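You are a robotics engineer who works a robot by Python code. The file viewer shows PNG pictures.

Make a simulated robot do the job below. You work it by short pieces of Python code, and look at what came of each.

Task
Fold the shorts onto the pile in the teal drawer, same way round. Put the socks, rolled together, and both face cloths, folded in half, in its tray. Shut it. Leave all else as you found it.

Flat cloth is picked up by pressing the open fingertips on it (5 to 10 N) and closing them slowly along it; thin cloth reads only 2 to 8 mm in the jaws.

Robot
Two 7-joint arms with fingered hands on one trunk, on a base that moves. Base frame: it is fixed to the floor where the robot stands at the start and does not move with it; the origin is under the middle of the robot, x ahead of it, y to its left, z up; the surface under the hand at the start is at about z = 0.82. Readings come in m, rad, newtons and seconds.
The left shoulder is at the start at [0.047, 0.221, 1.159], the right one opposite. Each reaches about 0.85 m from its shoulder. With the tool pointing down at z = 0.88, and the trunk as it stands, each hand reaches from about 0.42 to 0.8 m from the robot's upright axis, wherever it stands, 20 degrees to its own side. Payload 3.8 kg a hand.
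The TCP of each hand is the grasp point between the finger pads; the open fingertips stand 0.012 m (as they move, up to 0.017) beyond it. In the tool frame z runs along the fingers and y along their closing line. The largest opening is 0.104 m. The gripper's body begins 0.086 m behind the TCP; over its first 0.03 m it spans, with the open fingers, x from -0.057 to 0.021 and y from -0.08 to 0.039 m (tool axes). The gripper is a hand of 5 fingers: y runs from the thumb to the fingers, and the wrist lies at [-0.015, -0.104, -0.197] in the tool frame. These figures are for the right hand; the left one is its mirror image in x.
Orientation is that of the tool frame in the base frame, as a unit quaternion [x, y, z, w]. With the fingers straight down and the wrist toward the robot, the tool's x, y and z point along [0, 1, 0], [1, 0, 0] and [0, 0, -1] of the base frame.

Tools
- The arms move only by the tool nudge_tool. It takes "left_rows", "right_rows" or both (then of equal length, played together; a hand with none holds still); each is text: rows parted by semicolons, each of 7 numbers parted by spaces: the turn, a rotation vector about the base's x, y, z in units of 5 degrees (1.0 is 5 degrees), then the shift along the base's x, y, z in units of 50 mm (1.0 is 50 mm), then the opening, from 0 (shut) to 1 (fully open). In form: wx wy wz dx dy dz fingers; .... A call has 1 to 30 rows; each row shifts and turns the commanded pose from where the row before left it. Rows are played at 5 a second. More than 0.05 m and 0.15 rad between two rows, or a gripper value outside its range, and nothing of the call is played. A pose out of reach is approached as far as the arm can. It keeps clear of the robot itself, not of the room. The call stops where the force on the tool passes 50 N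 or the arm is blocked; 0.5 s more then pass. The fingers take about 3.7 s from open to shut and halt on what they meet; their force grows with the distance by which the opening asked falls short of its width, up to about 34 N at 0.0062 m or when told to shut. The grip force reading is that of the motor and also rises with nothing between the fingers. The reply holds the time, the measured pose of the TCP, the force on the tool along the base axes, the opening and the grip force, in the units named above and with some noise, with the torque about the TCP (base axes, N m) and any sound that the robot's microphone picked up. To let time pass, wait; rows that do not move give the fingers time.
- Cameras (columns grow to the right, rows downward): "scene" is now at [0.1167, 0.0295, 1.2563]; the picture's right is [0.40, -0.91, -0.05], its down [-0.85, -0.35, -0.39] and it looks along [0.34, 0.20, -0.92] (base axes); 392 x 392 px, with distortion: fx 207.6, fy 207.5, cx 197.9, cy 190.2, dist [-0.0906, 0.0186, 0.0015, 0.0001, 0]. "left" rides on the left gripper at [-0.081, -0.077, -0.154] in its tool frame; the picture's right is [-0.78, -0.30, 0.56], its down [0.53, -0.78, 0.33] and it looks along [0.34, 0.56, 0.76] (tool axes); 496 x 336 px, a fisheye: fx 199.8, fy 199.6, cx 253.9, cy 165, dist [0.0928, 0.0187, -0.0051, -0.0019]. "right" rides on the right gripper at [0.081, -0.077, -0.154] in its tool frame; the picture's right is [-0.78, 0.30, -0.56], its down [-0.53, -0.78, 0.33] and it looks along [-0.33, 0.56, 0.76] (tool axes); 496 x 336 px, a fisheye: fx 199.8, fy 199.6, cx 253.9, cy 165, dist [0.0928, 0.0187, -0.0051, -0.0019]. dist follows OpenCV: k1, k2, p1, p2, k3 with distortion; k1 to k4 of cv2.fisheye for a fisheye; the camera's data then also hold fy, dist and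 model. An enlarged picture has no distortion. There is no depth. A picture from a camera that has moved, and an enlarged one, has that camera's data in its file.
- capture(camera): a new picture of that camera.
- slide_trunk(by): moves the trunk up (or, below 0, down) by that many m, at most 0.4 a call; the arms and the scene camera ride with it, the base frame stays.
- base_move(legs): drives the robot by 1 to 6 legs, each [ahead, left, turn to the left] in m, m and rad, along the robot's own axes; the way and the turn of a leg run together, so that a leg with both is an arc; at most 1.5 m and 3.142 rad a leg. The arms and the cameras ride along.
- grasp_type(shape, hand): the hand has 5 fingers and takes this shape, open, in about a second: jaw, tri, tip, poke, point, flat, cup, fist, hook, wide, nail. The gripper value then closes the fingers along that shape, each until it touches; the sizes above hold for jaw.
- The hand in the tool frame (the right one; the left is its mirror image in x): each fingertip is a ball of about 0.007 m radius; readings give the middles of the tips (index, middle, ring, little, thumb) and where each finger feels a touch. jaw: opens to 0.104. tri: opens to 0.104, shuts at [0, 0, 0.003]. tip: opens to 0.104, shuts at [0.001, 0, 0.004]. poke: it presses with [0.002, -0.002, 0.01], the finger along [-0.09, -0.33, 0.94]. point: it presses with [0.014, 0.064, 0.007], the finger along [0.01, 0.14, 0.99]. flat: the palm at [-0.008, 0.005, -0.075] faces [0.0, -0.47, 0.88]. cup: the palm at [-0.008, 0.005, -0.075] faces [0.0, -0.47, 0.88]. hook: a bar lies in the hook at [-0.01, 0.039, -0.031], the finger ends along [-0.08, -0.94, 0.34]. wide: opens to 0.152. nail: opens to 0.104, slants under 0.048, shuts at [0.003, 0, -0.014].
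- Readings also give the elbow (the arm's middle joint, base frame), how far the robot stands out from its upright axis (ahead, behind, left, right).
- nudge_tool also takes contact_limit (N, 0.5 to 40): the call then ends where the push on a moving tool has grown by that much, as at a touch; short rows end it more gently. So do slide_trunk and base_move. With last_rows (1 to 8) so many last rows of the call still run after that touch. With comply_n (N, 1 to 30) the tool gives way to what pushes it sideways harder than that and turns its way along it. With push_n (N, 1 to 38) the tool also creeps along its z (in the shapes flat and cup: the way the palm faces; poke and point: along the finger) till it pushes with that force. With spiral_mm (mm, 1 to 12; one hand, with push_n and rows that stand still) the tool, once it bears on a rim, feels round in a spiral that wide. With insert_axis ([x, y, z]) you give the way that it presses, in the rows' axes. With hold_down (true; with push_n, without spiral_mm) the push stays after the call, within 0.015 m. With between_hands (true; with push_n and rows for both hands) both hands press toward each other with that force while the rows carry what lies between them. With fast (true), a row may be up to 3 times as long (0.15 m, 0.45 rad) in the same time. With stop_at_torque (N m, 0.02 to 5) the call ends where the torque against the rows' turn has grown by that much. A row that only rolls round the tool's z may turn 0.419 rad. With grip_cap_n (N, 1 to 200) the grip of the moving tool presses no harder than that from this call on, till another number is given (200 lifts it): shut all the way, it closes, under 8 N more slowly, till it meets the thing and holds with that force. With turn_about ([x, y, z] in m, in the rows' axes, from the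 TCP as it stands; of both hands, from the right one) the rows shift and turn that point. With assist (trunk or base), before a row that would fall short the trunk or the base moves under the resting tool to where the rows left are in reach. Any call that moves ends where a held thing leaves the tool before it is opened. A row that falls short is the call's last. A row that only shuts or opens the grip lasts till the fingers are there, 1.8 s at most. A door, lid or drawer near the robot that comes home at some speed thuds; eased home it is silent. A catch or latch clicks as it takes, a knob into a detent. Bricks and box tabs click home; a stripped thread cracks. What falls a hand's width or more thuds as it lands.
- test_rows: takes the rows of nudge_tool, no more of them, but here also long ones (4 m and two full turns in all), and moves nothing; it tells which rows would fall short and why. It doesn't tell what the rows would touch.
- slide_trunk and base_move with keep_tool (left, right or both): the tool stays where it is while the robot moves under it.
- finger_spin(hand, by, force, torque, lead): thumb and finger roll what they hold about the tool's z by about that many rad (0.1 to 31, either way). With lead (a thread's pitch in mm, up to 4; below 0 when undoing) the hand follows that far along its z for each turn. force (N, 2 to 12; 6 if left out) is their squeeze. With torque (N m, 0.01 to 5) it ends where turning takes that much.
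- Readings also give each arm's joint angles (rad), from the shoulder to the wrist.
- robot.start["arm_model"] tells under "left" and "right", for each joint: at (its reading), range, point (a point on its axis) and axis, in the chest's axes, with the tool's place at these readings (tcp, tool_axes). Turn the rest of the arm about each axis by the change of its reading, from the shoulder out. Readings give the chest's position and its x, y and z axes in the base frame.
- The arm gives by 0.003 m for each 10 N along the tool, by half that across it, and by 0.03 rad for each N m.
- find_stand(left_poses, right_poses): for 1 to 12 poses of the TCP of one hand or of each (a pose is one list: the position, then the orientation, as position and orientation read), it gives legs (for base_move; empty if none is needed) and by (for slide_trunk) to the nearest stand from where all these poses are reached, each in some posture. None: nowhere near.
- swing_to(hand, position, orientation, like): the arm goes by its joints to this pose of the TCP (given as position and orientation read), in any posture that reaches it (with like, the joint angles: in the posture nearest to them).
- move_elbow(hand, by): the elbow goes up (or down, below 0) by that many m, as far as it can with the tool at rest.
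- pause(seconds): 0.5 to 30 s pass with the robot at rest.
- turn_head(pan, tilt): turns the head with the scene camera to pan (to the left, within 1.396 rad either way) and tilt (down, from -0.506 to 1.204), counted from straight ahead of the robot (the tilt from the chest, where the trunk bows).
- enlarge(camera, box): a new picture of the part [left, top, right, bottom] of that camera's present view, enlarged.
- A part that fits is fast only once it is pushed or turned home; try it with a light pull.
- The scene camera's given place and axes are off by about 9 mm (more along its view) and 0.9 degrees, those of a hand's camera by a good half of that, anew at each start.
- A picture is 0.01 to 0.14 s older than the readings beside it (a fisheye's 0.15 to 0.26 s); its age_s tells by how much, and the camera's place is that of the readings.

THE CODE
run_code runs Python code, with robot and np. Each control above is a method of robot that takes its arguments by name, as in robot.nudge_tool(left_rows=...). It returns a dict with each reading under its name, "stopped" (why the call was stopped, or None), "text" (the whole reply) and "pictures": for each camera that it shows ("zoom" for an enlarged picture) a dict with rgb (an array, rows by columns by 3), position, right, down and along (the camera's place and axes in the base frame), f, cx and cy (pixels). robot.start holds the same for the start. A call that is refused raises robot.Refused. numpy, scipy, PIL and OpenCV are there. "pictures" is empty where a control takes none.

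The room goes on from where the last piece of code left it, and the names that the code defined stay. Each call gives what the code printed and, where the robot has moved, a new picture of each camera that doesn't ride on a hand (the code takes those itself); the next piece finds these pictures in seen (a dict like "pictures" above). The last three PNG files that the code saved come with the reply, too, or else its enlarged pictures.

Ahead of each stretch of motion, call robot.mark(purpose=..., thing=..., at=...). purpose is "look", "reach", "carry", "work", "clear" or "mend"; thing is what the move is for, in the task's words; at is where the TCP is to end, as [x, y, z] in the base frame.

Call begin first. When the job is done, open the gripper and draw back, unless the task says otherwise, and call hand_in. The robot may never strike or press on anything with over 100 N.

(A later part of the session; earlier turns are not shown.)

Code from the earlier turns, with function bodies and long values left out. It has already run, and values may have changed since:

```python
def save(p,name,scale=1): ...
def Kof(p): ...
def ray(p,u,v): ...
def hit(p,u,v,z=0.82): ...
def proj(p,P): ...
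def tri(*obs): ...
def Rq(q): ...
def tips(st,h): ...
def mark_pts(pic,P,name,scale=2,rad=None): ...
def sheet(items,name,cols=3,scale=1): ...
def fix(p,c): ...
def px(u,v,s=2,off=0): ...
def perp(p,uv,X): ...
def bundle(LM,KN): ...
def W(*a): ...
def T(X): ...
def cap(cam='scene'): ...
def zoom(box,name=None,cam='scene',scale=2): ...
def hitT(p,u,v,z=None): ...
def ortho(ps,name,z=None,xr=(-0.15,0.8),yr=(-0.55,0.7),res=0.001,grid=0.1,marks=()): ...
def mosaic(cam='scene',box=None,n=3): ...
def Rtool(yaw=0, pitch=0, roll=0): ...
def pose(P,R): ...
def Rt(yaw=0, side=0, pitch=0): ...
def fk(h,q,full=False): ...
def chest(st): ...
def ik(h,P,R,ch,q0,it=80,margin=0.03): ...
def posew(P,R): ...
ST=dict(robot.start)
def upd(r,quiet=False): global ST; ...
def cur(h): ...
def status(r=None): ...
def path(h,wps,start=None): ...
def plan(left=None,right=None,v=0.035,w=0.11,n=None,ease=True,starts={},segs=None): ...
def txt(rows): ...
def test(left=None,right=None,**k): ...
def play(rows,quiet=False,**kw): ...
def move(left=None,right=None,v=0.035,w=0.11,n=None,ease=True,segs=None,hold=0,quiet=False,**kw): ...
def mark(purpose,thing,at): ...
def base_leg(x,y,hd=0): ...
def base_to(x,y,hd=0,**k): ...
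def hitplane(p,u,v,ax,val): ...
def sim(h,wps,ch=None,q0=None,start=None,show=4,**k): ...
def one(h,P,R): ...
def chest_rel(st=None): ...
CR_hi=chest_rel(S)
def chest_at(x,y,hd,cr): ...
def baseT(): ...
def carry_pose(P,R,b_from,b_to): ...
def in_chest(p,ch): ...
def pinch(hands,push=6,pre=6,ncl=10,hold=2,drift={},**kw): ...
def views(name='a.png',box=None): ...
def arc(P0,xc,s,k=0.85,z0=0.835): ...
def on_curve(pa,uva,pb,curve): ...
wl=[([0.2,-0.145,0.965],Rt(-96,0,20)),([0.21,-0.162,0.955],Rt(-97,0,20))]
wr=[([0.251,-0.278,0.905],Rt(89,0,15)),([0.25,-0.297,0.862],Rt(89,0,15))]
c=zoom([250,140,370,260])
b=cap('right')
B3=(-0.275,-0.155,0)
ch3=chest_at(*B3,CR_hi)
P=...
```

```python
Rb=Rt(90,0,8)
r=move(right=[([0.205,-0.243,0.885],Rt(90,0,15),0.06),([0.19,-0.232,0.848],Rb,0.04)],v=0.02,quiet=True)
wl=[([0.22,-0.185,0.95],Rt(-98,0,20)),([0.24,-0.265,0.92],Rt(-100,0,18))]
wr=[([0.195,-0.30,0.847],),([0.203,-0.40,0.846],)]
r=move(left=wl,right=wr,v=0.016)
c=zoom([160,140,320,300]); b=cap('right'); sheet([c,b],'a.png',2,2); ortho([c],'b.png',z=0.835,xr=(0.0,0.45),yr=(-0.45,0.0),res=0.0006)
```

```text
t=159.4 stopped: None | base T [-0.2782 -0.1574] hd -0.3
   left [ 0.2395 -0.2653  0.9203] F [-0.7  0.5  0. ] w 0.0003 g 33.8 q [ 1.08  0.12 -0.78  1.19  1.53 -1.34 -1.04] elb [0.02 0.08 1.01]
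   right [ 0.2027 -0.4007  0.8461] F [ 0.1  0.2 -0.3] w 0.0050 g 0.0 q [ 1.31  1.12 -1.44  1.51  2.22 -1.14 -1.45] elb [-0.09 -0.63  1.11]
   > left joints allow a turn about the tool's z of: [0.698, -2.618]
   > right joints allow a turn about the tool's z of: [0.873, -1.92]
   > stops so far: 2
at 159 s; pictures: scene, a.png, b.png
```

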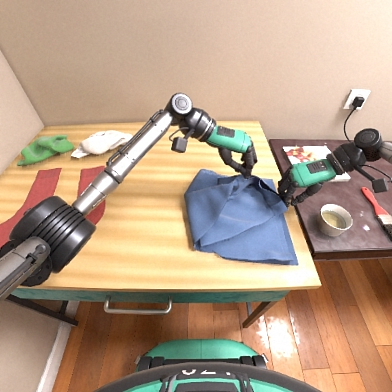

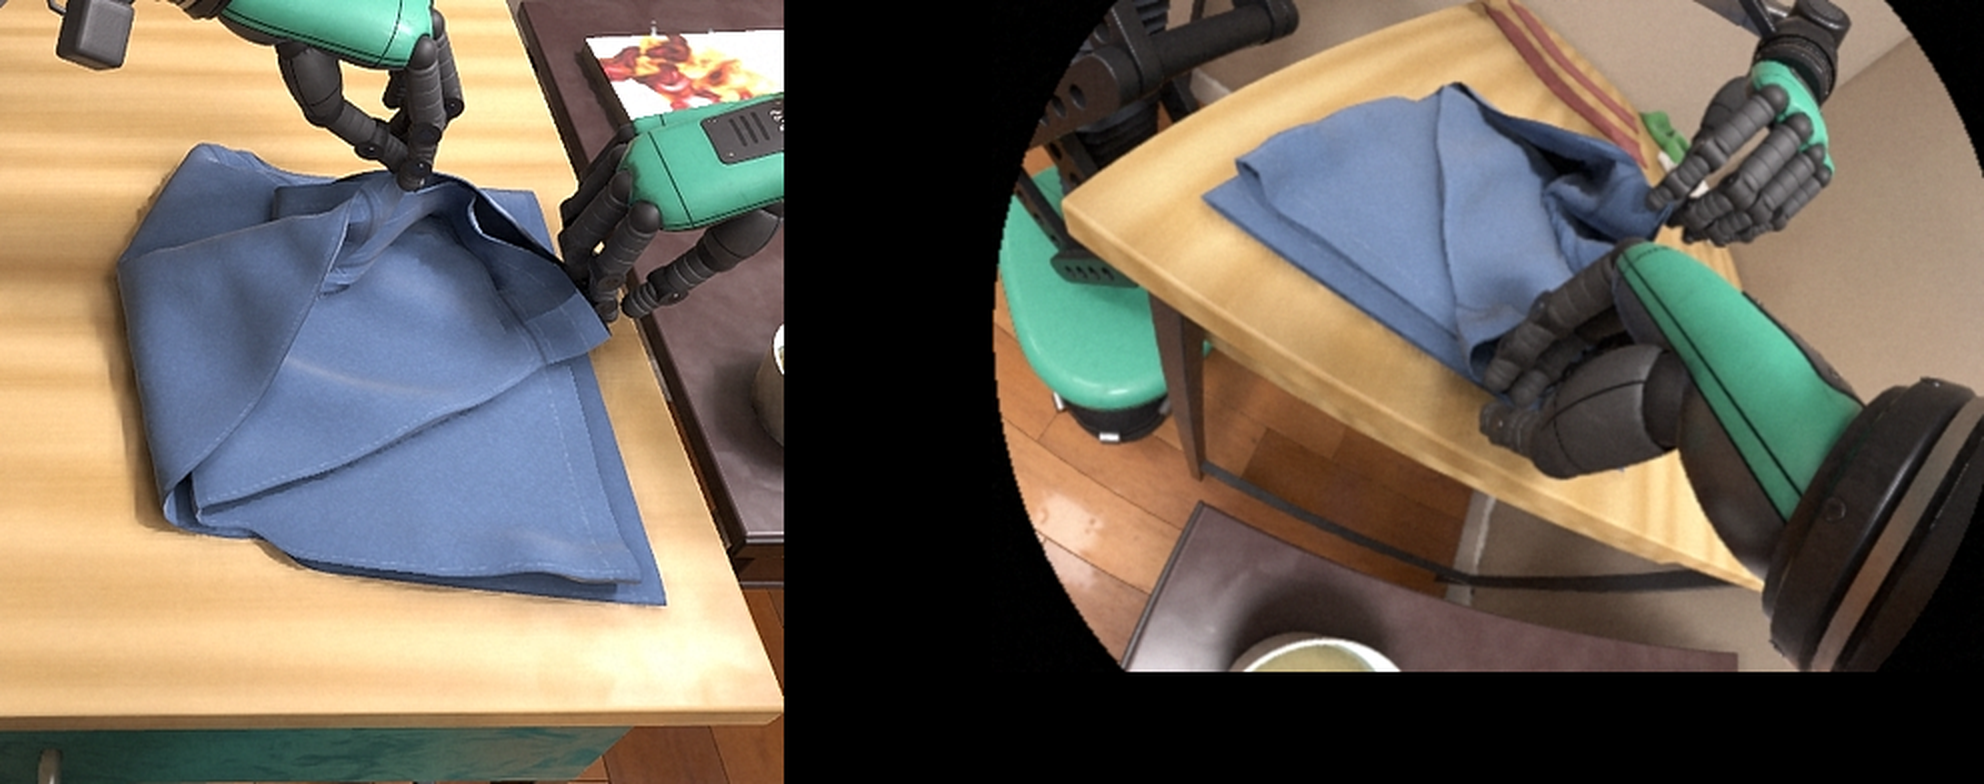

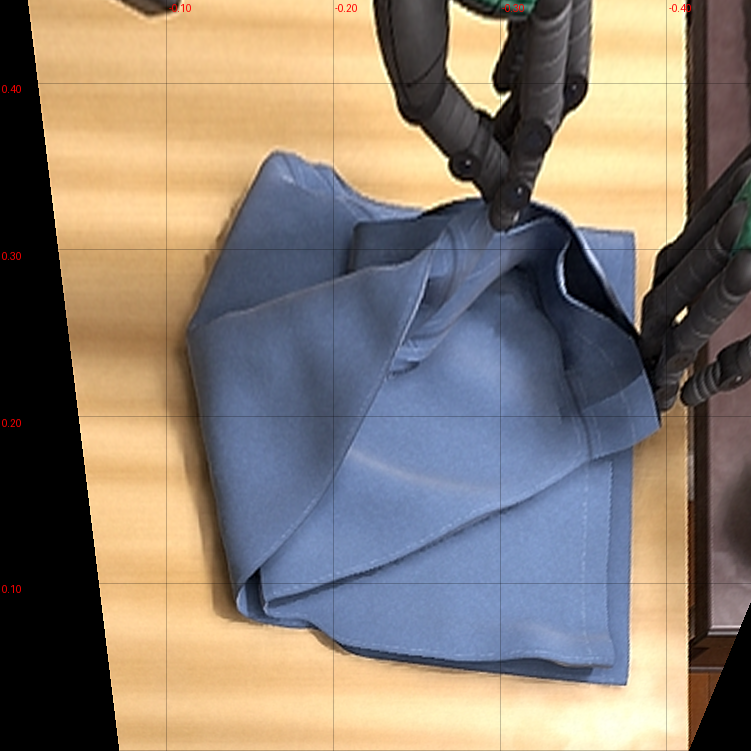

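```python
wl=[([0.225,-0.31,0.905],Rt(-103,0,12)),([0.208,-0.36,0.885],Rt(-107,0,4)),([0.205,-0.385,0.868],Rt(-110,0,0))]
wr=[([0.19,-0.46,0.885],Rt(82,0,10)),([0.15,-0.53,0.92],Rt(65,0,10)),([0.13,-0.55,0.93],Rt(60,0,10))]
mark('work','shorts',wl[-1][0])
t=test(left=wl,right=wr,v=0.02)
if 'every row' in t['text']:
    r=move(left=wl,right=wr,v=0.02)
    c=zoom([160,140,320,300]); b=cap('right'); sheet([c,b],'a.png',2,2); ortho([c],'b.png',z=0.835,xr=(0.0,0.45),yr=(-0.45,0.0),res=0.0006); save(cap('left'),'c.png',2)
```

```text
12 rows: every row is in reach
left fingertips at the last pose, as now bent (base frame): [[0.568, -0.195, 0.863], [0.587, -0.193, 0.866], [0.604, -0.195, 0.867], [0.617, -0.199, 0.88], [0.577, -0.193, 0.871]]
right fingertips at the last pose, as now bent (base frame): [[0.519, -0.347, 0.928], [0.535, -0.354, 0.928], [0.55, -0.361, 0.932], [0.563, -0.366, 0.944], [0.517, -0.367, 0.925]]
t=162.3 stopped: None | base T [-0.2782 -0.1575] hd -0.3
   left [ 0.2055 -0.3853  0.8682] F [-0.3  1.1 -0.3] w 0.0000 g 33.8 q [ 1.4  -0.33 -1.28  0.6   1.67 -1.23 -1.13] elb [ 0.03 -0.06  1.09]
   right [ 0.1295 -0.5497  0.9294] F [ 0.4  0.4 -0.1] w 0.0050 g 0.1 q [ 1.29  1.74 -1.37  1.81  2.39 -0.99 -1.31] elb [-0.25 -0.67  1.17]
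   > left joints allow a turn about the tool's z of: [0.0, -2.094]
   > right joints allow a turn about the tool's z of: [0.873, -2.269]
   > stops so far: 2
at 163 s; pictures: scene, a.png, b.png, c.png
```

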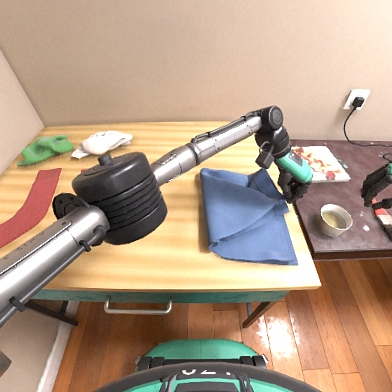

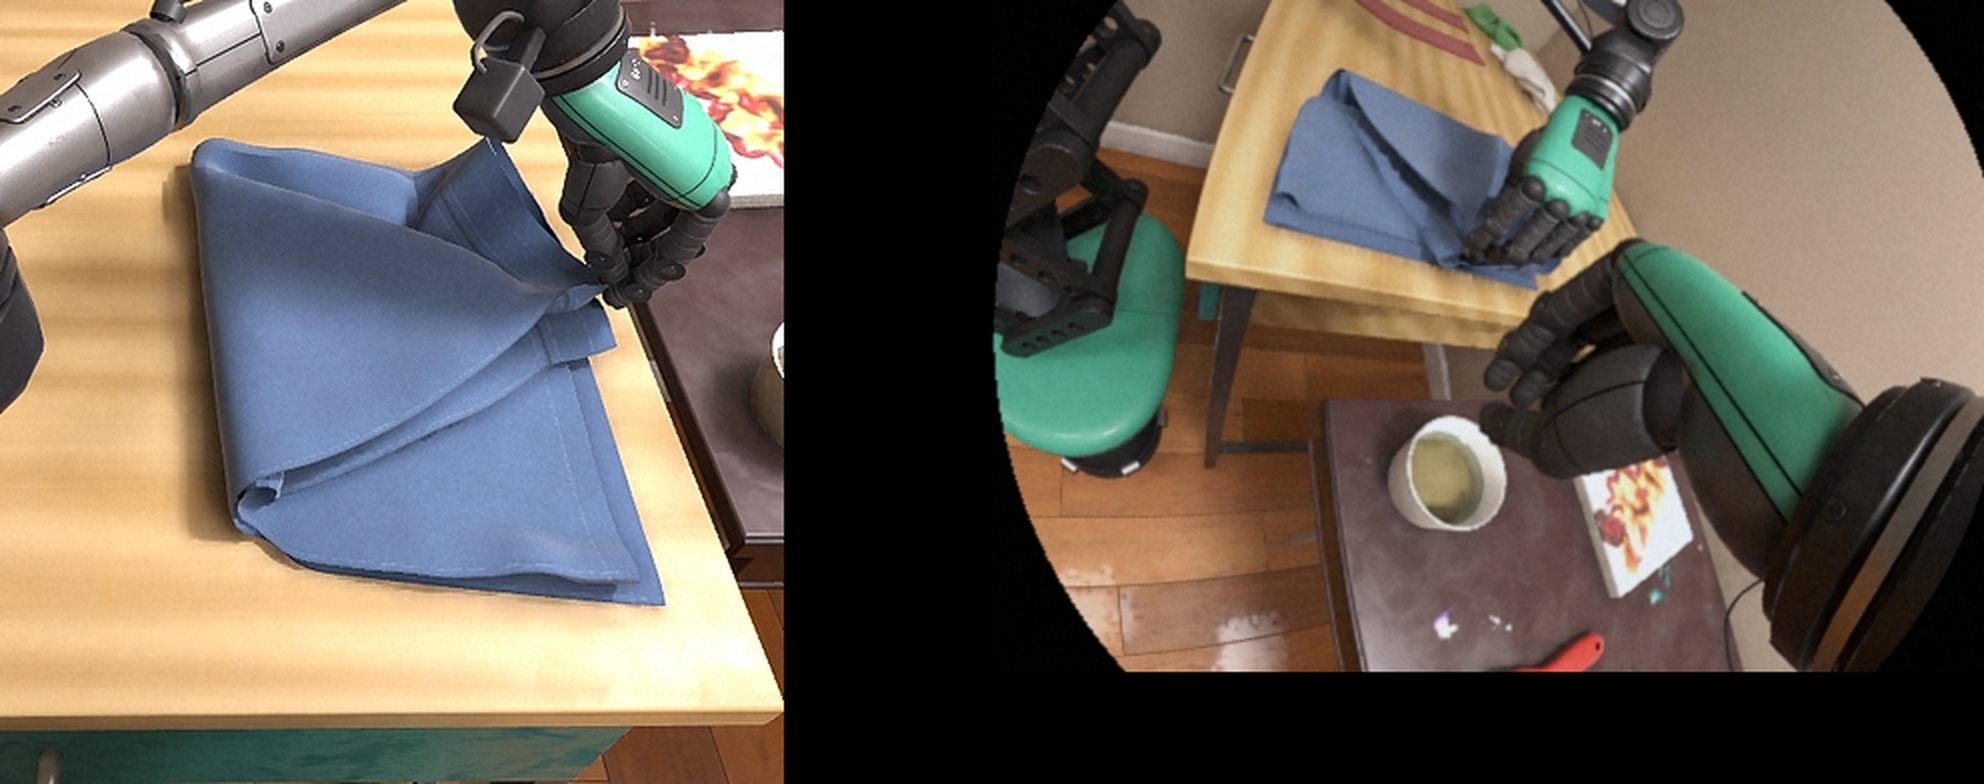

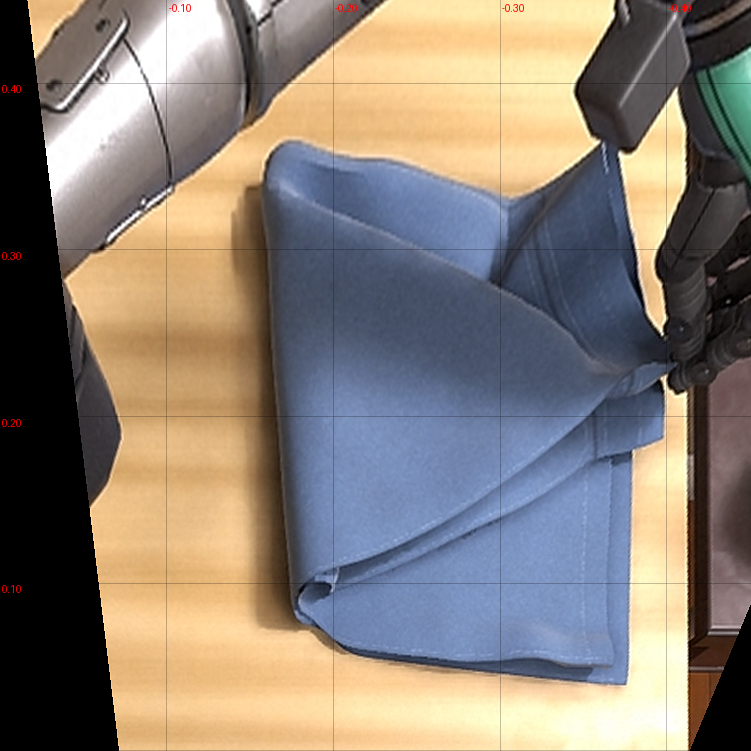

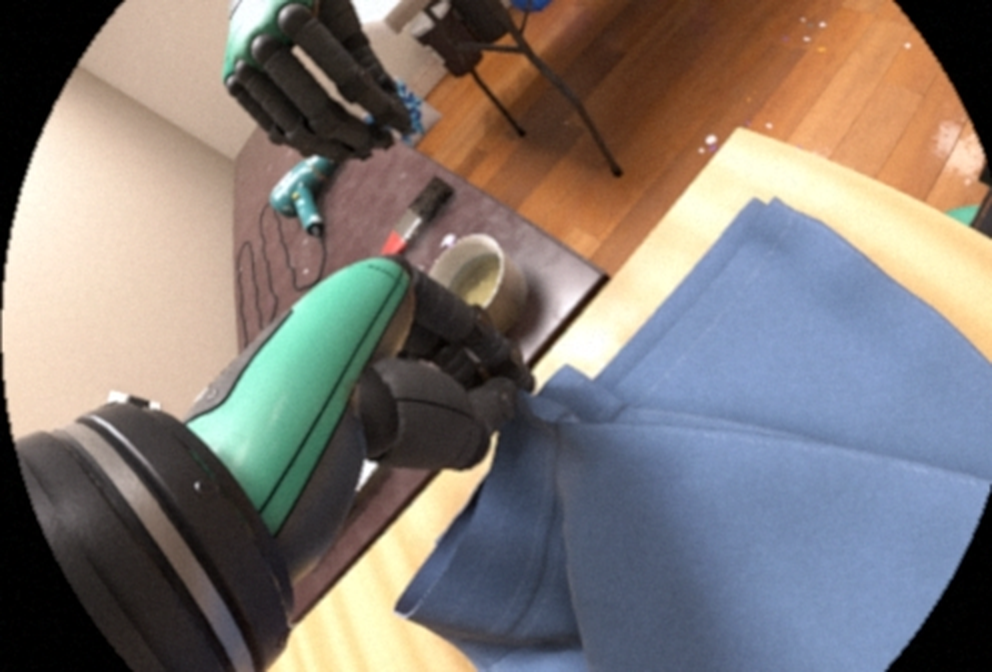

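```python
mark('clear','shorts',[0.22,-0.345,0.90])
r=move(left=[([0.2,-0.383,0.856],Rt(-110,0,0),0.0),([0.2,-0.383,0.856],None,0.18),([0.203,-0.378,0.888],Rt(-108,0,3),0.18),([0.235,-0.31,0.905],Rt(-100,0,5),0.1)],segs=[2,3,3,3])
c=zoom([160,140,320,300]); b=cap('right'); sheet([c,b],'a.png',2,2); ortho([c],'b.png',z=0.835,xr=(0.0,0.45),yr=(-0.45,0.0),res=0.0006); save(cap('left'),'c.png',2)
```

```text
t=166.1 stopped: None | base T [-0.2782 -0.1575] hd -0.3
   left [ 0.235  -0.3093  0.9049] F [-0.4  0.1 -0.2] w 0.0132 g 0.1 q [ 1.5   0.08 -1.46  1.03  1.94 -1.07 -0.96] elb [0.06 0.06 1.11]
   right [ 0.1296 -0.5496  0.9297] F [-0.1  0.1 -0.3] w 0.0050 g 0.1 q [ 1.29  1.74 -1.37  1.81  2.39 -1.   -1.31] elb [-0.25 -0.67  1.17]
   > left joints allow a turn about the tool's z of: [0.524, -2.618]
   > stops so far: 2
at 166 s; pictures: scene, a.png, b.png, c.png
```

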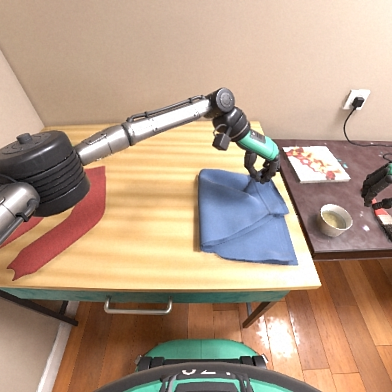

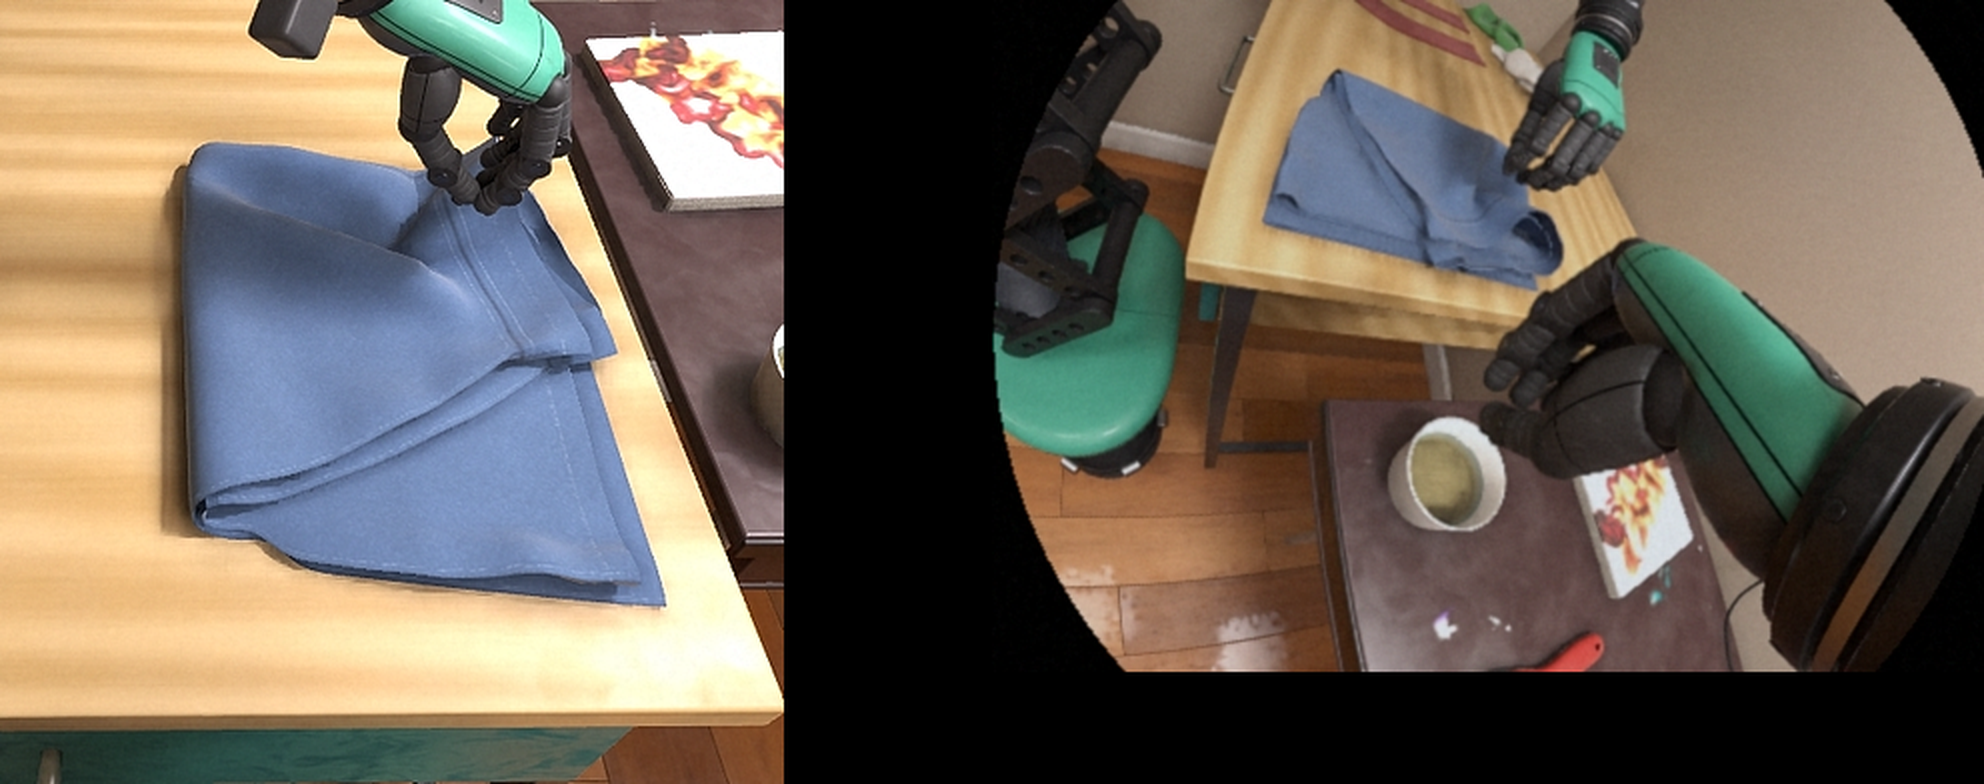

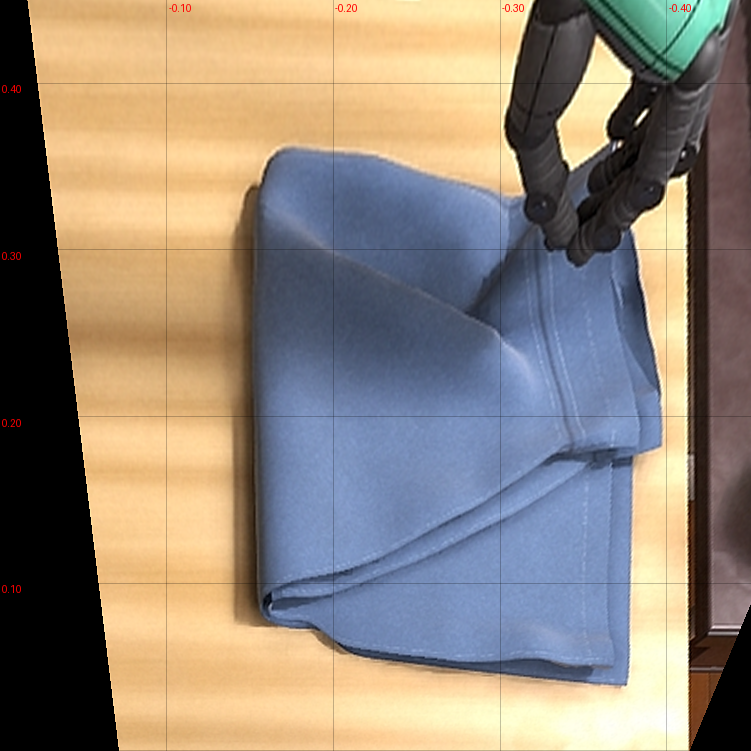

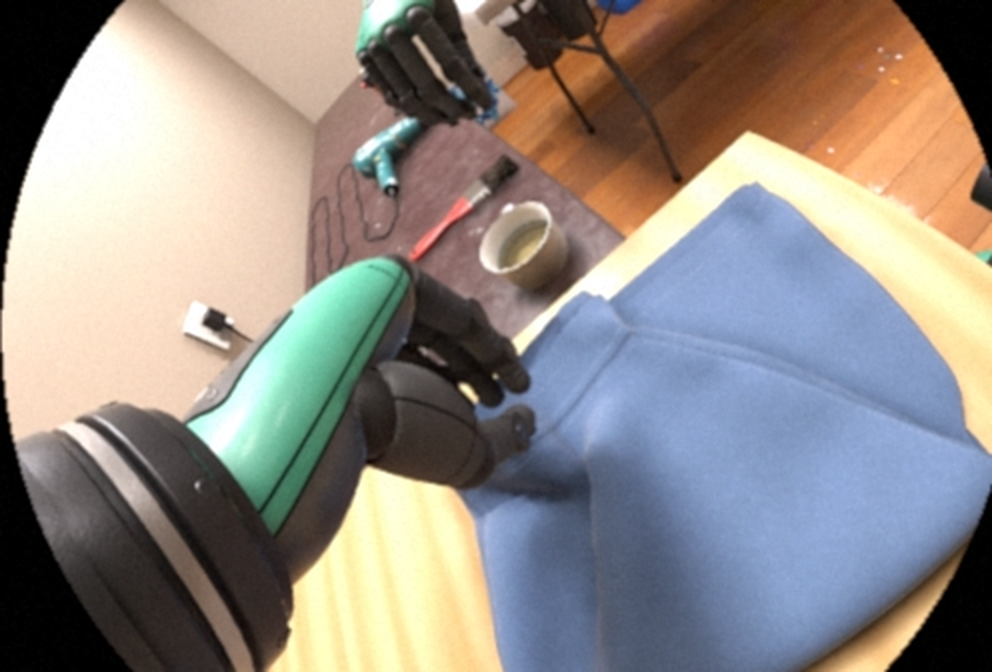

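```python
Rs=Rt(97,0,8)
wl=[([0.19,-0.08,0.94],Rt(-60,0,3),0.2),([0.14,0.12,0.93],Rt(-25),0.35),([0.115,0.22,0.90],Rt(-8),0.42)]
wr=[([0.2,-0.45,0.925],Rt(80,0,10),0.04),([0.255,-0.27,0.90],Rs),([0.262,-0.222,0.862],Rs)]
mark('work','shorts',[0.31,-0.372,0.848])
t=test(left=wl,right=wr,v=0.04,w=0.13)
if 'every row' in t['text']:
    r=move(left=wl,right=wr,v=0.04,w=0.13)
    t=test(right=[([0.28,-0.28,0.852],),([0.305,-0.375,0.848],)])
    c=zoom([160,140,320,300]); b=cap('right'); sheet([c,b],'a.png',2,2)
```

```text
16 rows: every row is in reach
left fingertips at the last pose, as now bent (base frame): [[0.43, 0.398, 0.897], [0.43, 0.415, 0.897], [0.432, 0.432, 0.9], [0.435, 0.446, 0.912], [0.412, 0.404, 0.899]]
right fingertips at the last pose, as now bent (base frame): [[0.607, -0.01, 0.86], [0.624, -0.006, 0.86], [0.64, -0.002, 0.864], [0.654, 0.002, 0.876], [0.617, -0.027, 0.858]]
t=169.8 stopped: None | base T [-0.2782 -0.1575] hd -0.3
   left [0.1152 0.2205 0.9001] F [0.  0.2 0. ] w 0.0440 g 0.1 q [ 1.6   1.89 -1.7   2.29  1.21 -0.77  0.4 ] elb [-0.29  0.35  1.16]
   right [ 0.262  -0.2216  0.8619] F [ 0.   0.4 -0.2] w 0.0050 g 0.1 q [ 1.4   0.6  -1.44  1.24  2.1  -1.13 -1.27] elb [ 0.01 -0.52  1.09]
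   > left joints allow a turn about the tool's z of: [3.491, -2.269]
   > right joints allow a turn about the tool's z of: [0.873, -1.222]
   > stops so far: 2
7 rows: every row is in reach
right fingertips at the last pose, as now bent (base frame): [[0.667, -0.158, 0.846], [0.684, -0.154, 0.846], [0.7, -0.15, 0.85], [0.714, -0.146, 0.862], [0.677, -0.175, 0.844]]
at 170 s; pictures: scene, a.png
```

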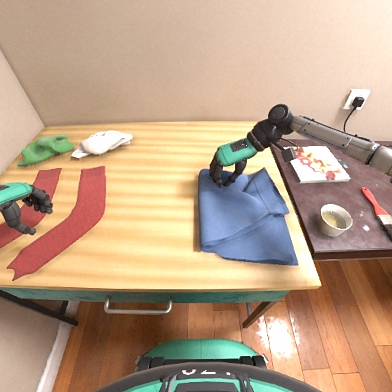

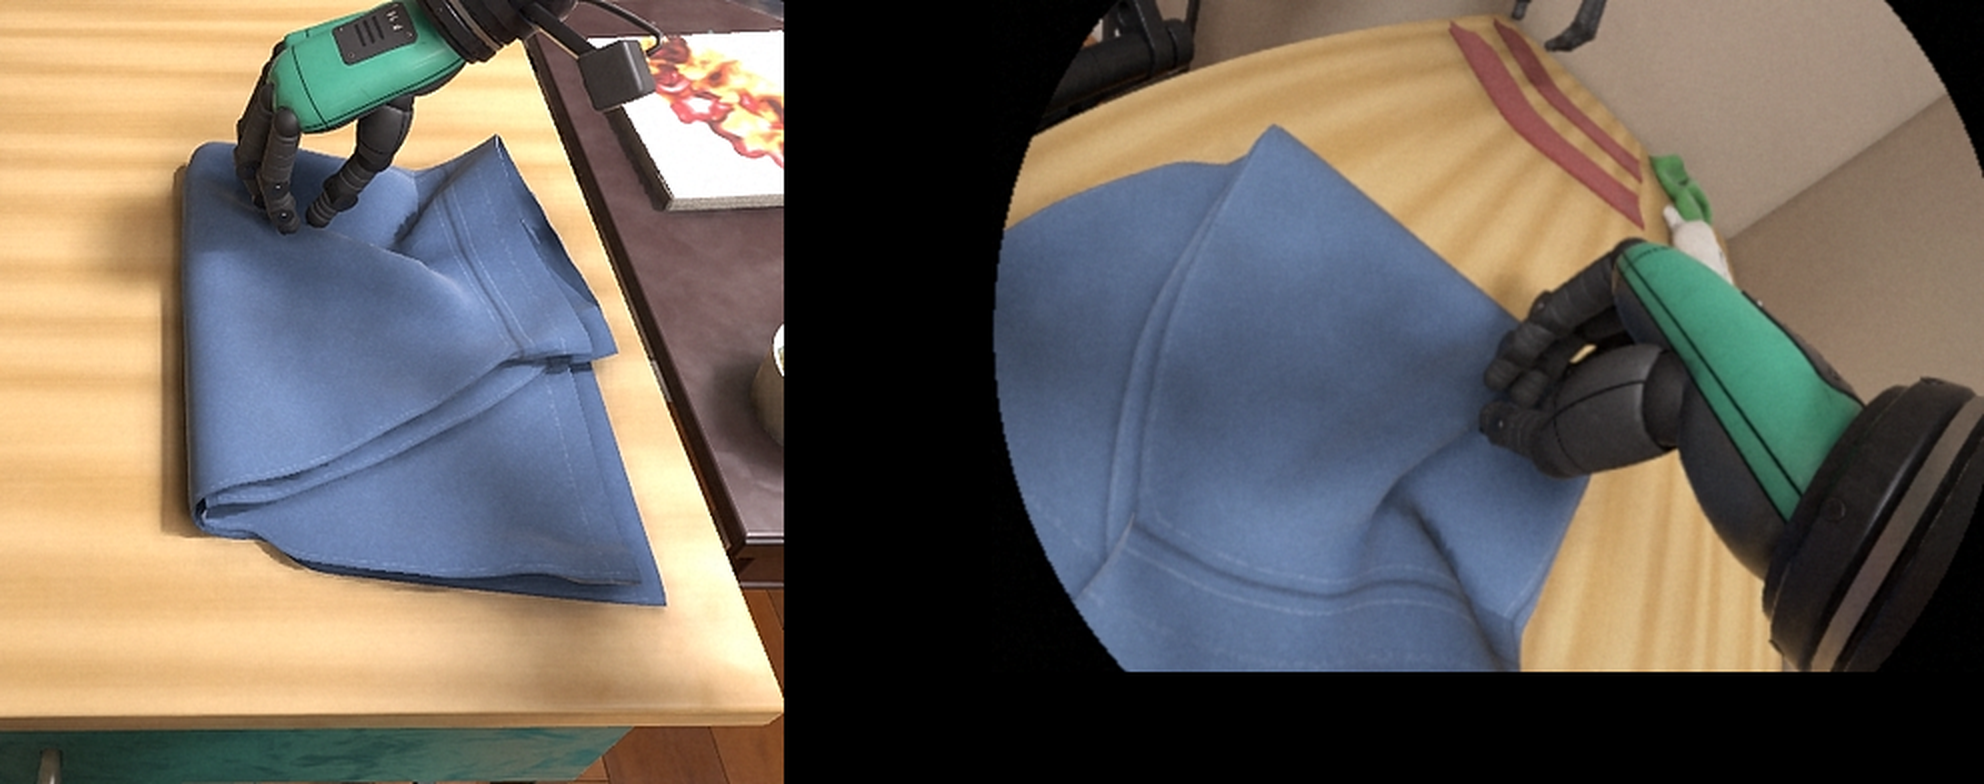

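```python
r=move(right=[([0.28,-0.28,0.853],),([0.305,-0.362,0.85],)],v=0.018,quiet=True)
r=move(right=[([0.305,-0.364,0.835],)],n=3,ease=False,contact_limit=3)
mark('clear','shorts',[0.2,-0.36,0.92])
r=move(right=[([0.30,-0.366,0.885],None),([0.17,-0.42,0.93],Rt(60,0,5),0.4)],v=0.03)
c=zoom([160,140,320,300]); b=cap('right'); sheet([c,b],'a.png',2,2); ortho([c],'b.png',z=0.835,xr=(0.0,0.45),yr=(-0.45,0.0),res=0.0006)
```

```text
t=173.6 stopped: stopped in row 3 (right hand): the force on the tool changed by as much as was asked; the commanded pose now lies on the row's line, as far along as the tool got | base T [-0.2782 -0.1575] hd -0.3
   left [0.115  0.2203 0.9001] F [-0.1  0.3 -0.1] w 0.0440 g 0.0 q [ 1.6   1.89 -1.7   2.29  1.21 -0.77  0.4 ] elb [-0.29  0.35  1.16]
   right [ 0.3056 -0.3641  0.8378] F [0.7 0.4 2.2] w 0.0039 g 0.1 q [ 1.38  0.59 -1.39  0.76  2.19 -1.41 -1.67] elb [ 0.02 -0.52  1.08]
   > right joints allow a turn about the tool's z of: [4.014, -0.175]
   > stops so far: 2
   > stopped in row 3 (right hand): the force on the tool changed by as much as was asked; the commanded pose now lies on the row's line, as far along as the tool got
t=176.0 stopped: None | base T [-0.2782 -0.1574] hd -0.3
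   left [0.1153 0.2202 0.9001] F [-0.3  0.3  0.1] w 0.0440 g 0.0 q [ 1.6   1.89 -1.7   2.29  1.21 -0.77  0.4 ] elb [-0.29  0.35  1.16]
   right [ 0.1688 -0.4201  0.9282] F [-0.1 -0.1 -0.3] w 0.0406 g 0.0 q [ 1.41  1.48 -1.4   1.98  1.98 -0.88 -0.74] elb [-0.18 -0.66  1.15]
   > right joints allow a turn about the tool's z of: [3.142, -2.618]
   > stops so far: 2
at 176 s; pictures: scene, a.png, b.png
```

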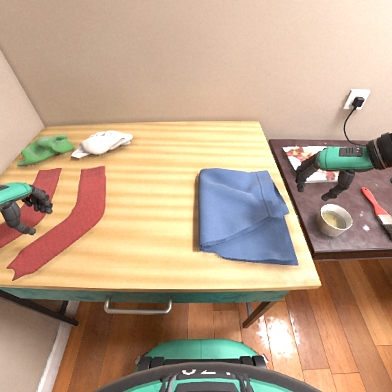

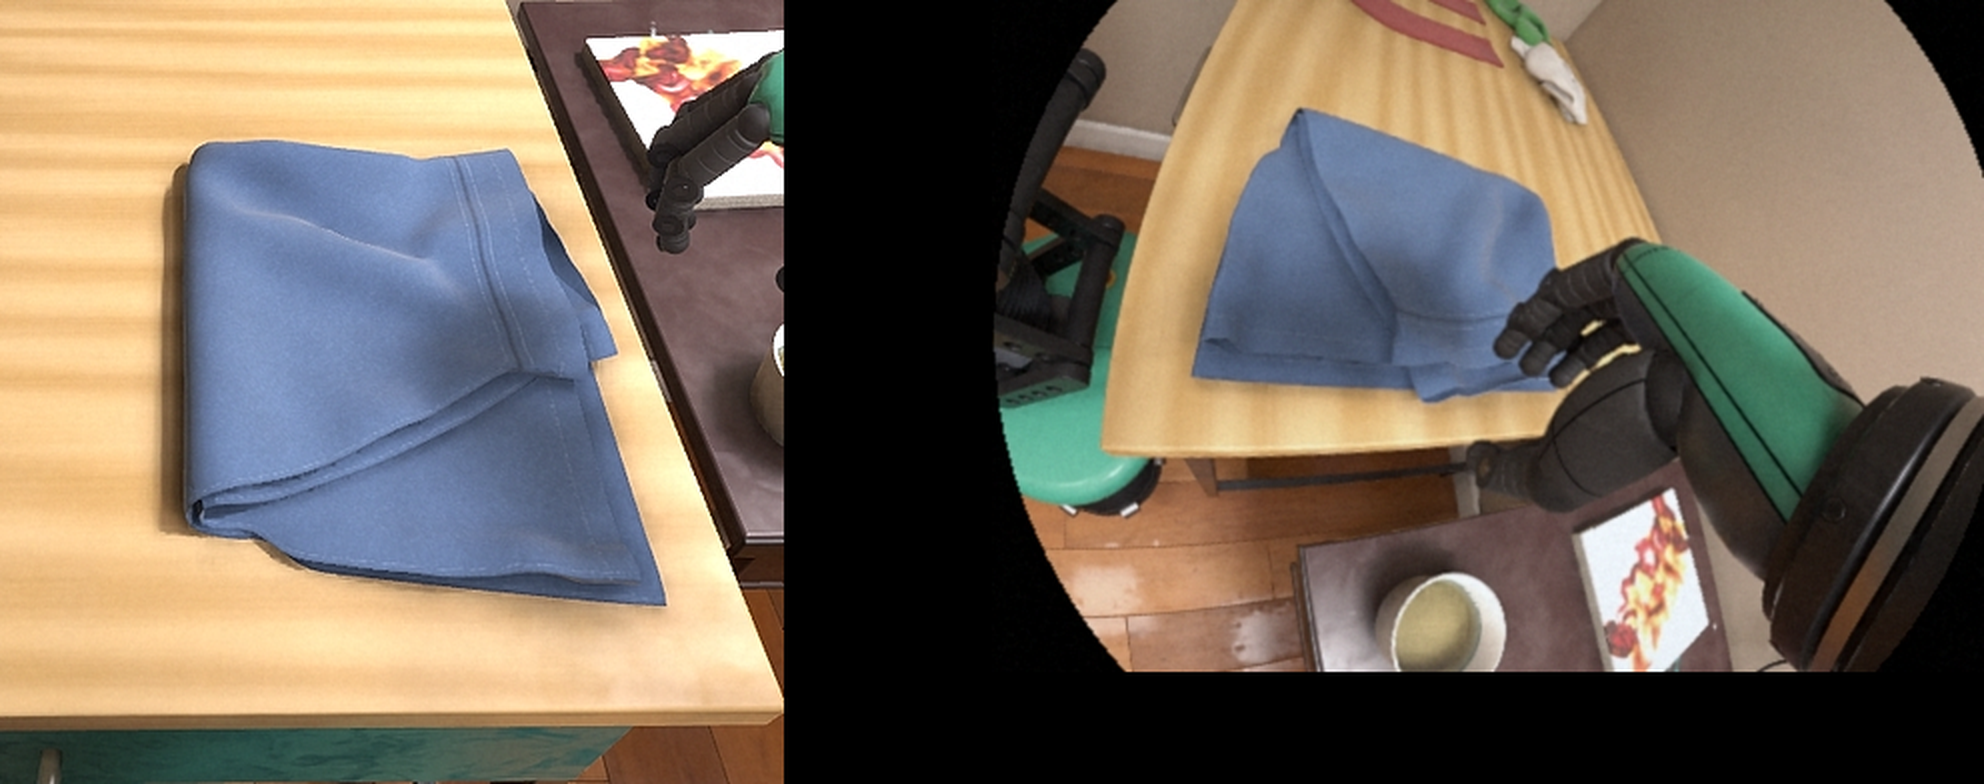

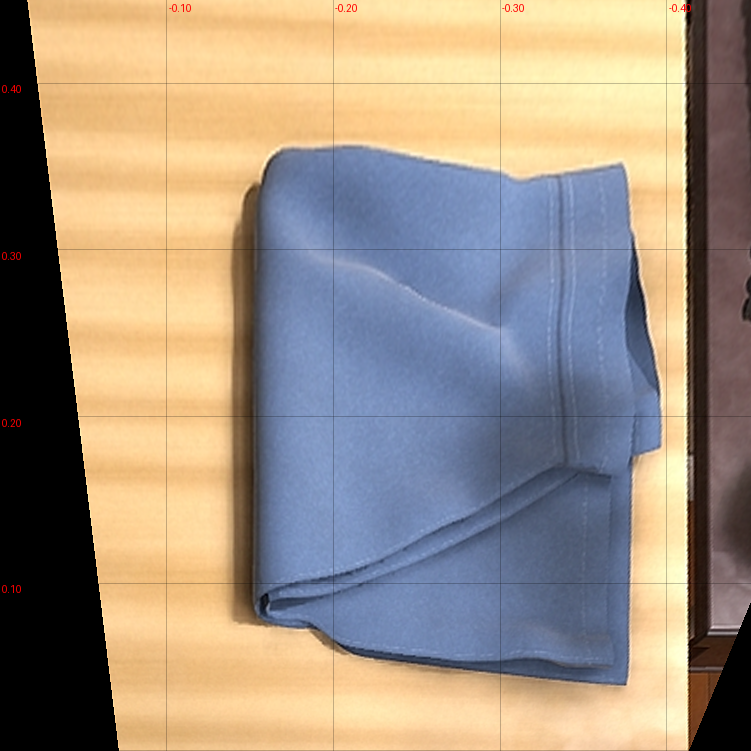

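```python
mark('reach','socks',[0.048,0.44,0.835])
r=upd(robot.move_elbow(hand='left',by=-0.25)); print(ST['stands out'])
if ST['stands out'][2]<0.46:
    r=base_to(-0.335,0.025,0)
    upd(robot.turn_head(pan=0.45,tilt=0.75),True)
    print(ST['stands out'])
    a=cap('left'); save(a,'a.png',2); M=mosaic(box=(0,60,300,330),n=3); ortho(M,'o.png',z=0.822,xr=(-0.1,0.7),yr=(-0.2,0.6)); ortho(a,'c.png',z=0.822,xr=(-0.1,0.5),yr=(0,0.6))
```

```text
t=178.2 stopped: None | base T [-0.2782 -0.1575] hd -0.3
   left [0.1155 0.2202 0.9006] F [-0.4  0.2  0. ] w 0.0440 g 0.0 q [ 2.83  2.36 -2.55  2.3   0.97 -1.36  0.06] elb [-0.29  0.28  0.97]
   right [ 0.1689 -0.42    0.9285] F [-0.1  0.2 -0.5] w 0.0406 g 0.1 q [ 1.42  1.48 -1.4   1.98  1.98 -0.88 -0.74] elb [-0.18 -0.66  1.15]
   > left hand out of reach, approached as far as the arm can: row 1
   > stops so far: 2
[0.52, 0.34, 0.51, 0.57]
at 178 s; pictures: scene
```

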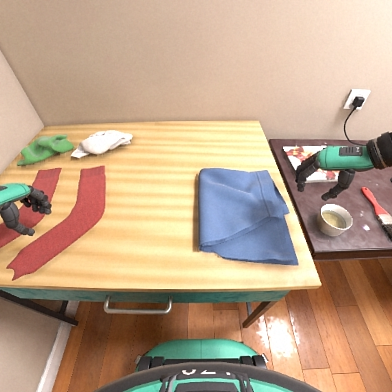

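```python
ch=chest(ST); qa=np.array(ST['left_joint angles']); P,R_=cur('left')
Pt=np.array([0.115,0.22,0.92])
qb,e=ik('left',W(Pt),R_,ch,[-0.3,0.5,0.4,2.3,0.8,-1.35,0.06]); print(qb,e)
for t in np.linspace(0,1,11):
    p_,r_,pts,_=fk('left',qa*(1-t)+qb*t,True); print(round(t,1),T(ch[0]+ch[1]@p_),'elb',T(ch[0]+ch[1]@pts[3]),'wr',T(ch[0]+ch[1]@pts[5]))
```

```text
[-0.1724  0.6889  0.5877  2.3089  0.9444 -1.5172  0.0043] 1.78396696948349e-06
0.0 [0.1154 0.2201 0.901 ] elb [-0.2891  0.2835  0.9705] wr [0.0128 0.2496 1.0976]
0.1 [0.0824 0.3086 0.9303] elb [-0.3169  0.3173  1.0339] wr [-0.0055  0.2785  1.1338]
0.2 [0.0804 0.3486 0.9811] elb [-0.3127  0.3411  1.097 ] wr [-0.0002  0.2731  1.1757]
0.3 [0.1073 0.3405 1.0256] elb [-0.2817  0.355   1.1449] wr [0.021  0.2407 1.2063]
0.4 [0.1457 0.295  1.048 ] elb [-0.2352  0.3598  1.1673] wr [0.0445 0.1942 1.2201]
0.5 [0.1771 0.2304 1.0488] elb [-0.1873  0.3569  1.1606] wr [0.0606 0.1489 1.2215]
0.6 [0.1928 0.1681 1.0378] elb [-0.1517  0.3477  1.1278] wr [0.0681 0.1192 1.217 ]
0.7 [0.1947 0.1276 1.0223] elb [-0.139   0.3335  1.0775] wr [0.0701 0.115  1.2077]
0.8 [0.1868 0.1219 1.001 ] elb [-0.155   0.3149  1.0217] wr [0.0673 0.1392 1.1893]
0.9 [0.1651 0.1548 0.967 ] elb [-0.2002  0.2922  0.9737] wr [0.0524 0.1877 1.1574]
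1.0 [0.115 0.22  0.92 ] elb [-0.2689  0.265   0.9464] wr [0.0126 0.2497 1.1166]
at 178 s; pictures: none, as the robot has not moved
```

```python
mark('mend','left arm posture',Pt)
pp_=pose(Pt,R_)
r=upd(robot.swing_to(hand='left',position=pp_[:3],orientation=pp_[3:],like=[float(x) for x in qb])); print(ST['stands out'])
if ST['stands out'][2]<0.50 and ST['left_joint angles'][1]<1.2:
    mark('reach','socks',[0.048,0.44,0.835])
    r=base_to(-0.335,-0.02,0)
    upd(robot.turn_head(pan=0.45,tilt=0.75),True)
    print(ST['stands out'])
    a=cap('left'); save(a,'a.png',2); M=mosaic(box=(0,60,300,330),n=3); ortho(M,'o.png',z=0.822,xr=(-0.1,0.7),yr=(-0.2,0.6)); ortho(a,'c.png',z=0.822,xr=(-0.1,0.5),yr=(0,0.6))
```

```text
t=183.9 stopped: None | base T [-0.2782 -0.1575] hd -0.3
   left [0.115  0.2204 0.9197] F [-0.6  0.7 -0.1] w 0.0440 g 0.0 q [-0.17  0.68  0.59  2.31  0.95 -1.52 -0.  ] elb [-0.27  0.26  0.95]
   right [ 0.1691 -0.4199  0.9287] F [ 0.2  0.1 -0.5] w 0.0406 g 0.0 q [ 1.43  1.48 -1.42  1.98  1.98 -0.88 -0.74] elb [-0.18 -0.66  1.15]
   > stops so far: 2
[0.52, 0.34, 0.49, 0.57]
t=186.0 stopped: None | base T [-0.3316 -0.0127] hd 0.1
   left [0.0566 0.3643 0.9194] F [ 0.   0.4 -0.4] w 0.0440 g 0.1 q [-0.17  0.69  0.59  2.31  0.95 -1.52 -0.  ] elb [-0.33  0.41  0.95]
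   right [ 0.1149 -0.275   0.9293] F [ 0.3  0.5 -0.4] w 0.0406 g 0.1 q [ 1.43  1.48 -1.42  1.99  1.97 -0.88 -0.74] elb [-0.23 -0.52  1.15]
   > stops so far: 2
[0.52, 0.36, 0.49, 0.57]
at 187 s; pictures: scene, a.png, o.png, c.png
```

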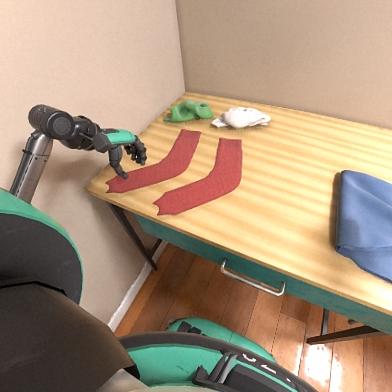

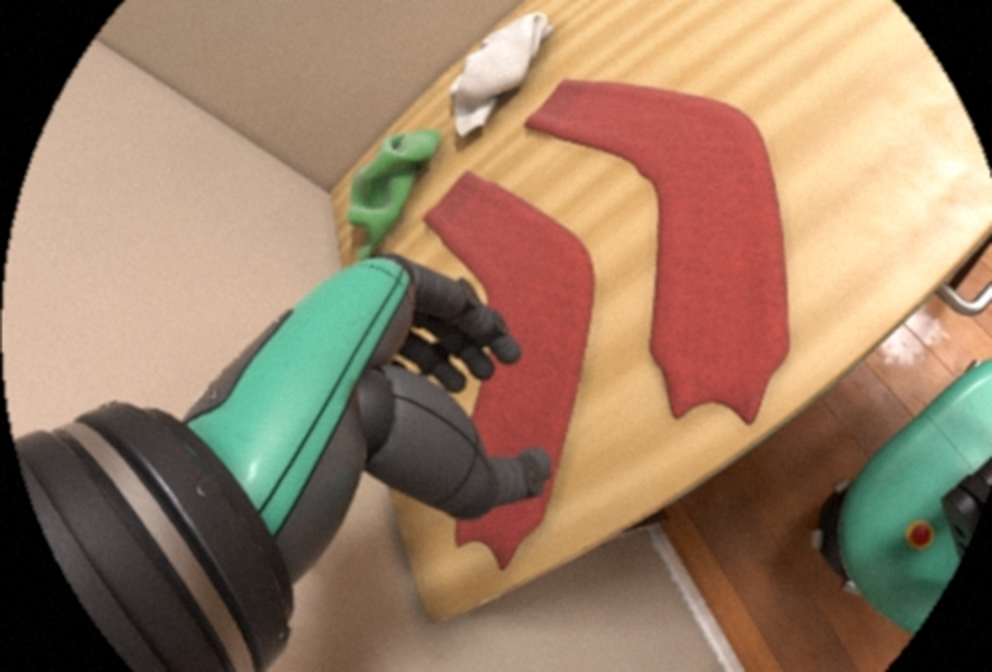

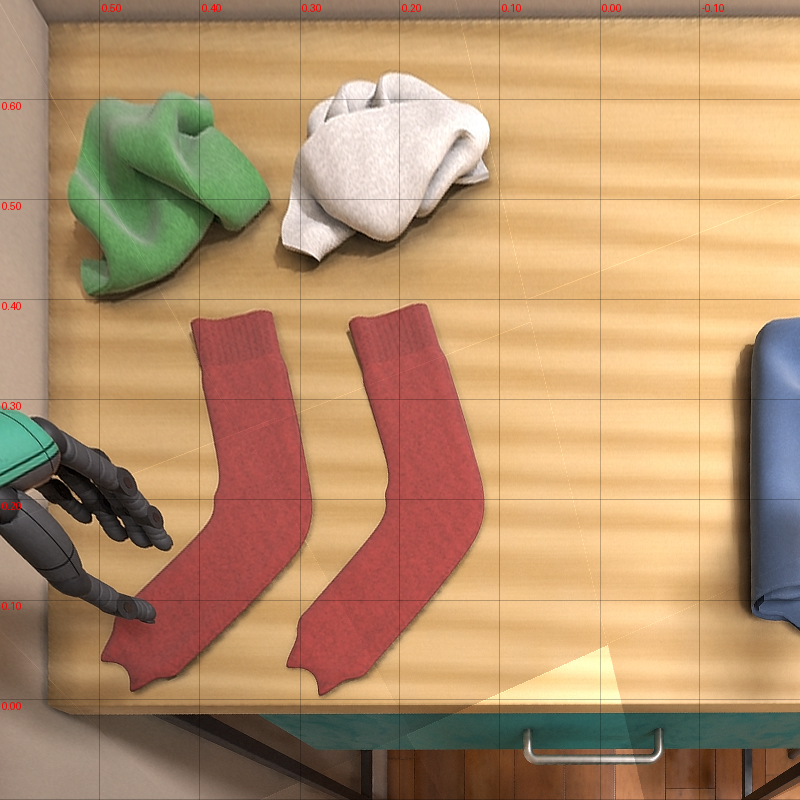

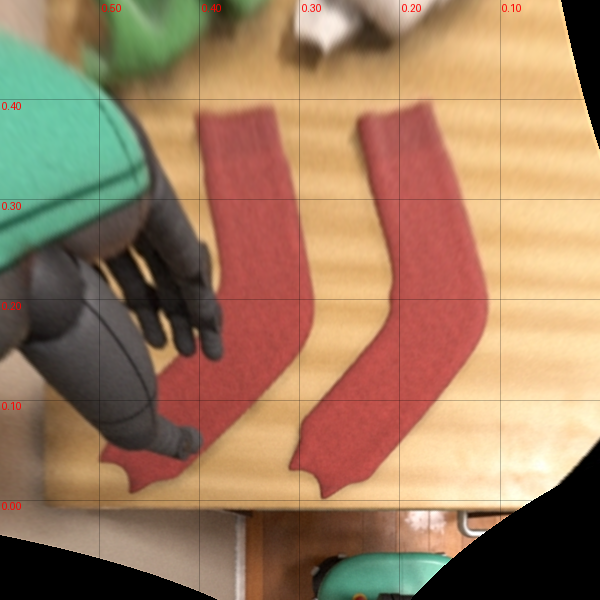

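```python
mark('reach','socks',[0.058,0.451,0.835])
r=upd(robot.move_elbow(hand='left',by=-0.06))
Rs=Rt(-9,3,0); G=np.array([0.058,0.451,0.845])
wl=[(G+[0,-0.01,0.025],Rs,0.38),(G,Rs,0.38)]
test(left=wl); q,_=sim('left',wl,show=2)
def arm_pts(h,q,ch=None):
    ch=ch or chest(ST); p_,r_,pts,ax=fk(h,q,True); return [T(ch[0]+ch[1]@x) for x in(pts[3],pts[5])]
print(arm_pts('left',q))
```

```text
t=188.3 stopped: None | base T [-0.3315 -0.0129] hd -0.0
   left [0.0571 0.363  0.9197] F [-0.   0.6 -0.5] w 0.0440 g 0.1 q [ 0.09  0.34  0.59  2.31  0.71 -1.79 -0.26] elb [-0.27  0.32  0.89]
   right [ 0.1151 -0.2764  0.9292] F [ 0.2  0.1 -0.5] w 0.0406 g 0.1 q [ 1.43  1.48 -1.42  1.99  1.97 -0.88 -0.74] elb [-0.23 -0.52  1.15]
   > stops so far: 2
5 rows: every row is in reach
left fingertips at the last pose, as now bent (base frame): [[0.363, 0.621, 0.841], [0.365, 0.638, 0.842], [0.366, 0.654, 0.846], [0.368, 0.668, 0.859], [0.306, 0.63, 0.843]]
0 [0.0571 0.363  0.9197] e 0.000 [ 0.09  0.34  0.59  2.31  0.71 -1.79 -0.26] elb [-0.27  0.32  0.89]
2 [0.0578 0.4122 0.8992] e 0.000 [ 0.07  0.37  0.68  2.18  0.75 -1.72 -0.4 ] elb [-0.28  0.33  0.89]
4 [0.058  0.4469 0.858 ] e 0.000 [ 0.02  0.36  0.71  2.06  0.74 -1.6  -0.54] elb [-0.29  0.33  0.89]
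5 [0.058 0.451 0.845] e 0.000 [ 0.01  0.35  0.71  2.04  0.74 -1.57 -0.56] elb [-0.3   0.33  0.89]
[array([-0.297 ,  0.3254,  0.8906]), array([-0.0444,  0.472 ,  1.0428])]
at 188 s; pictures: scene
```

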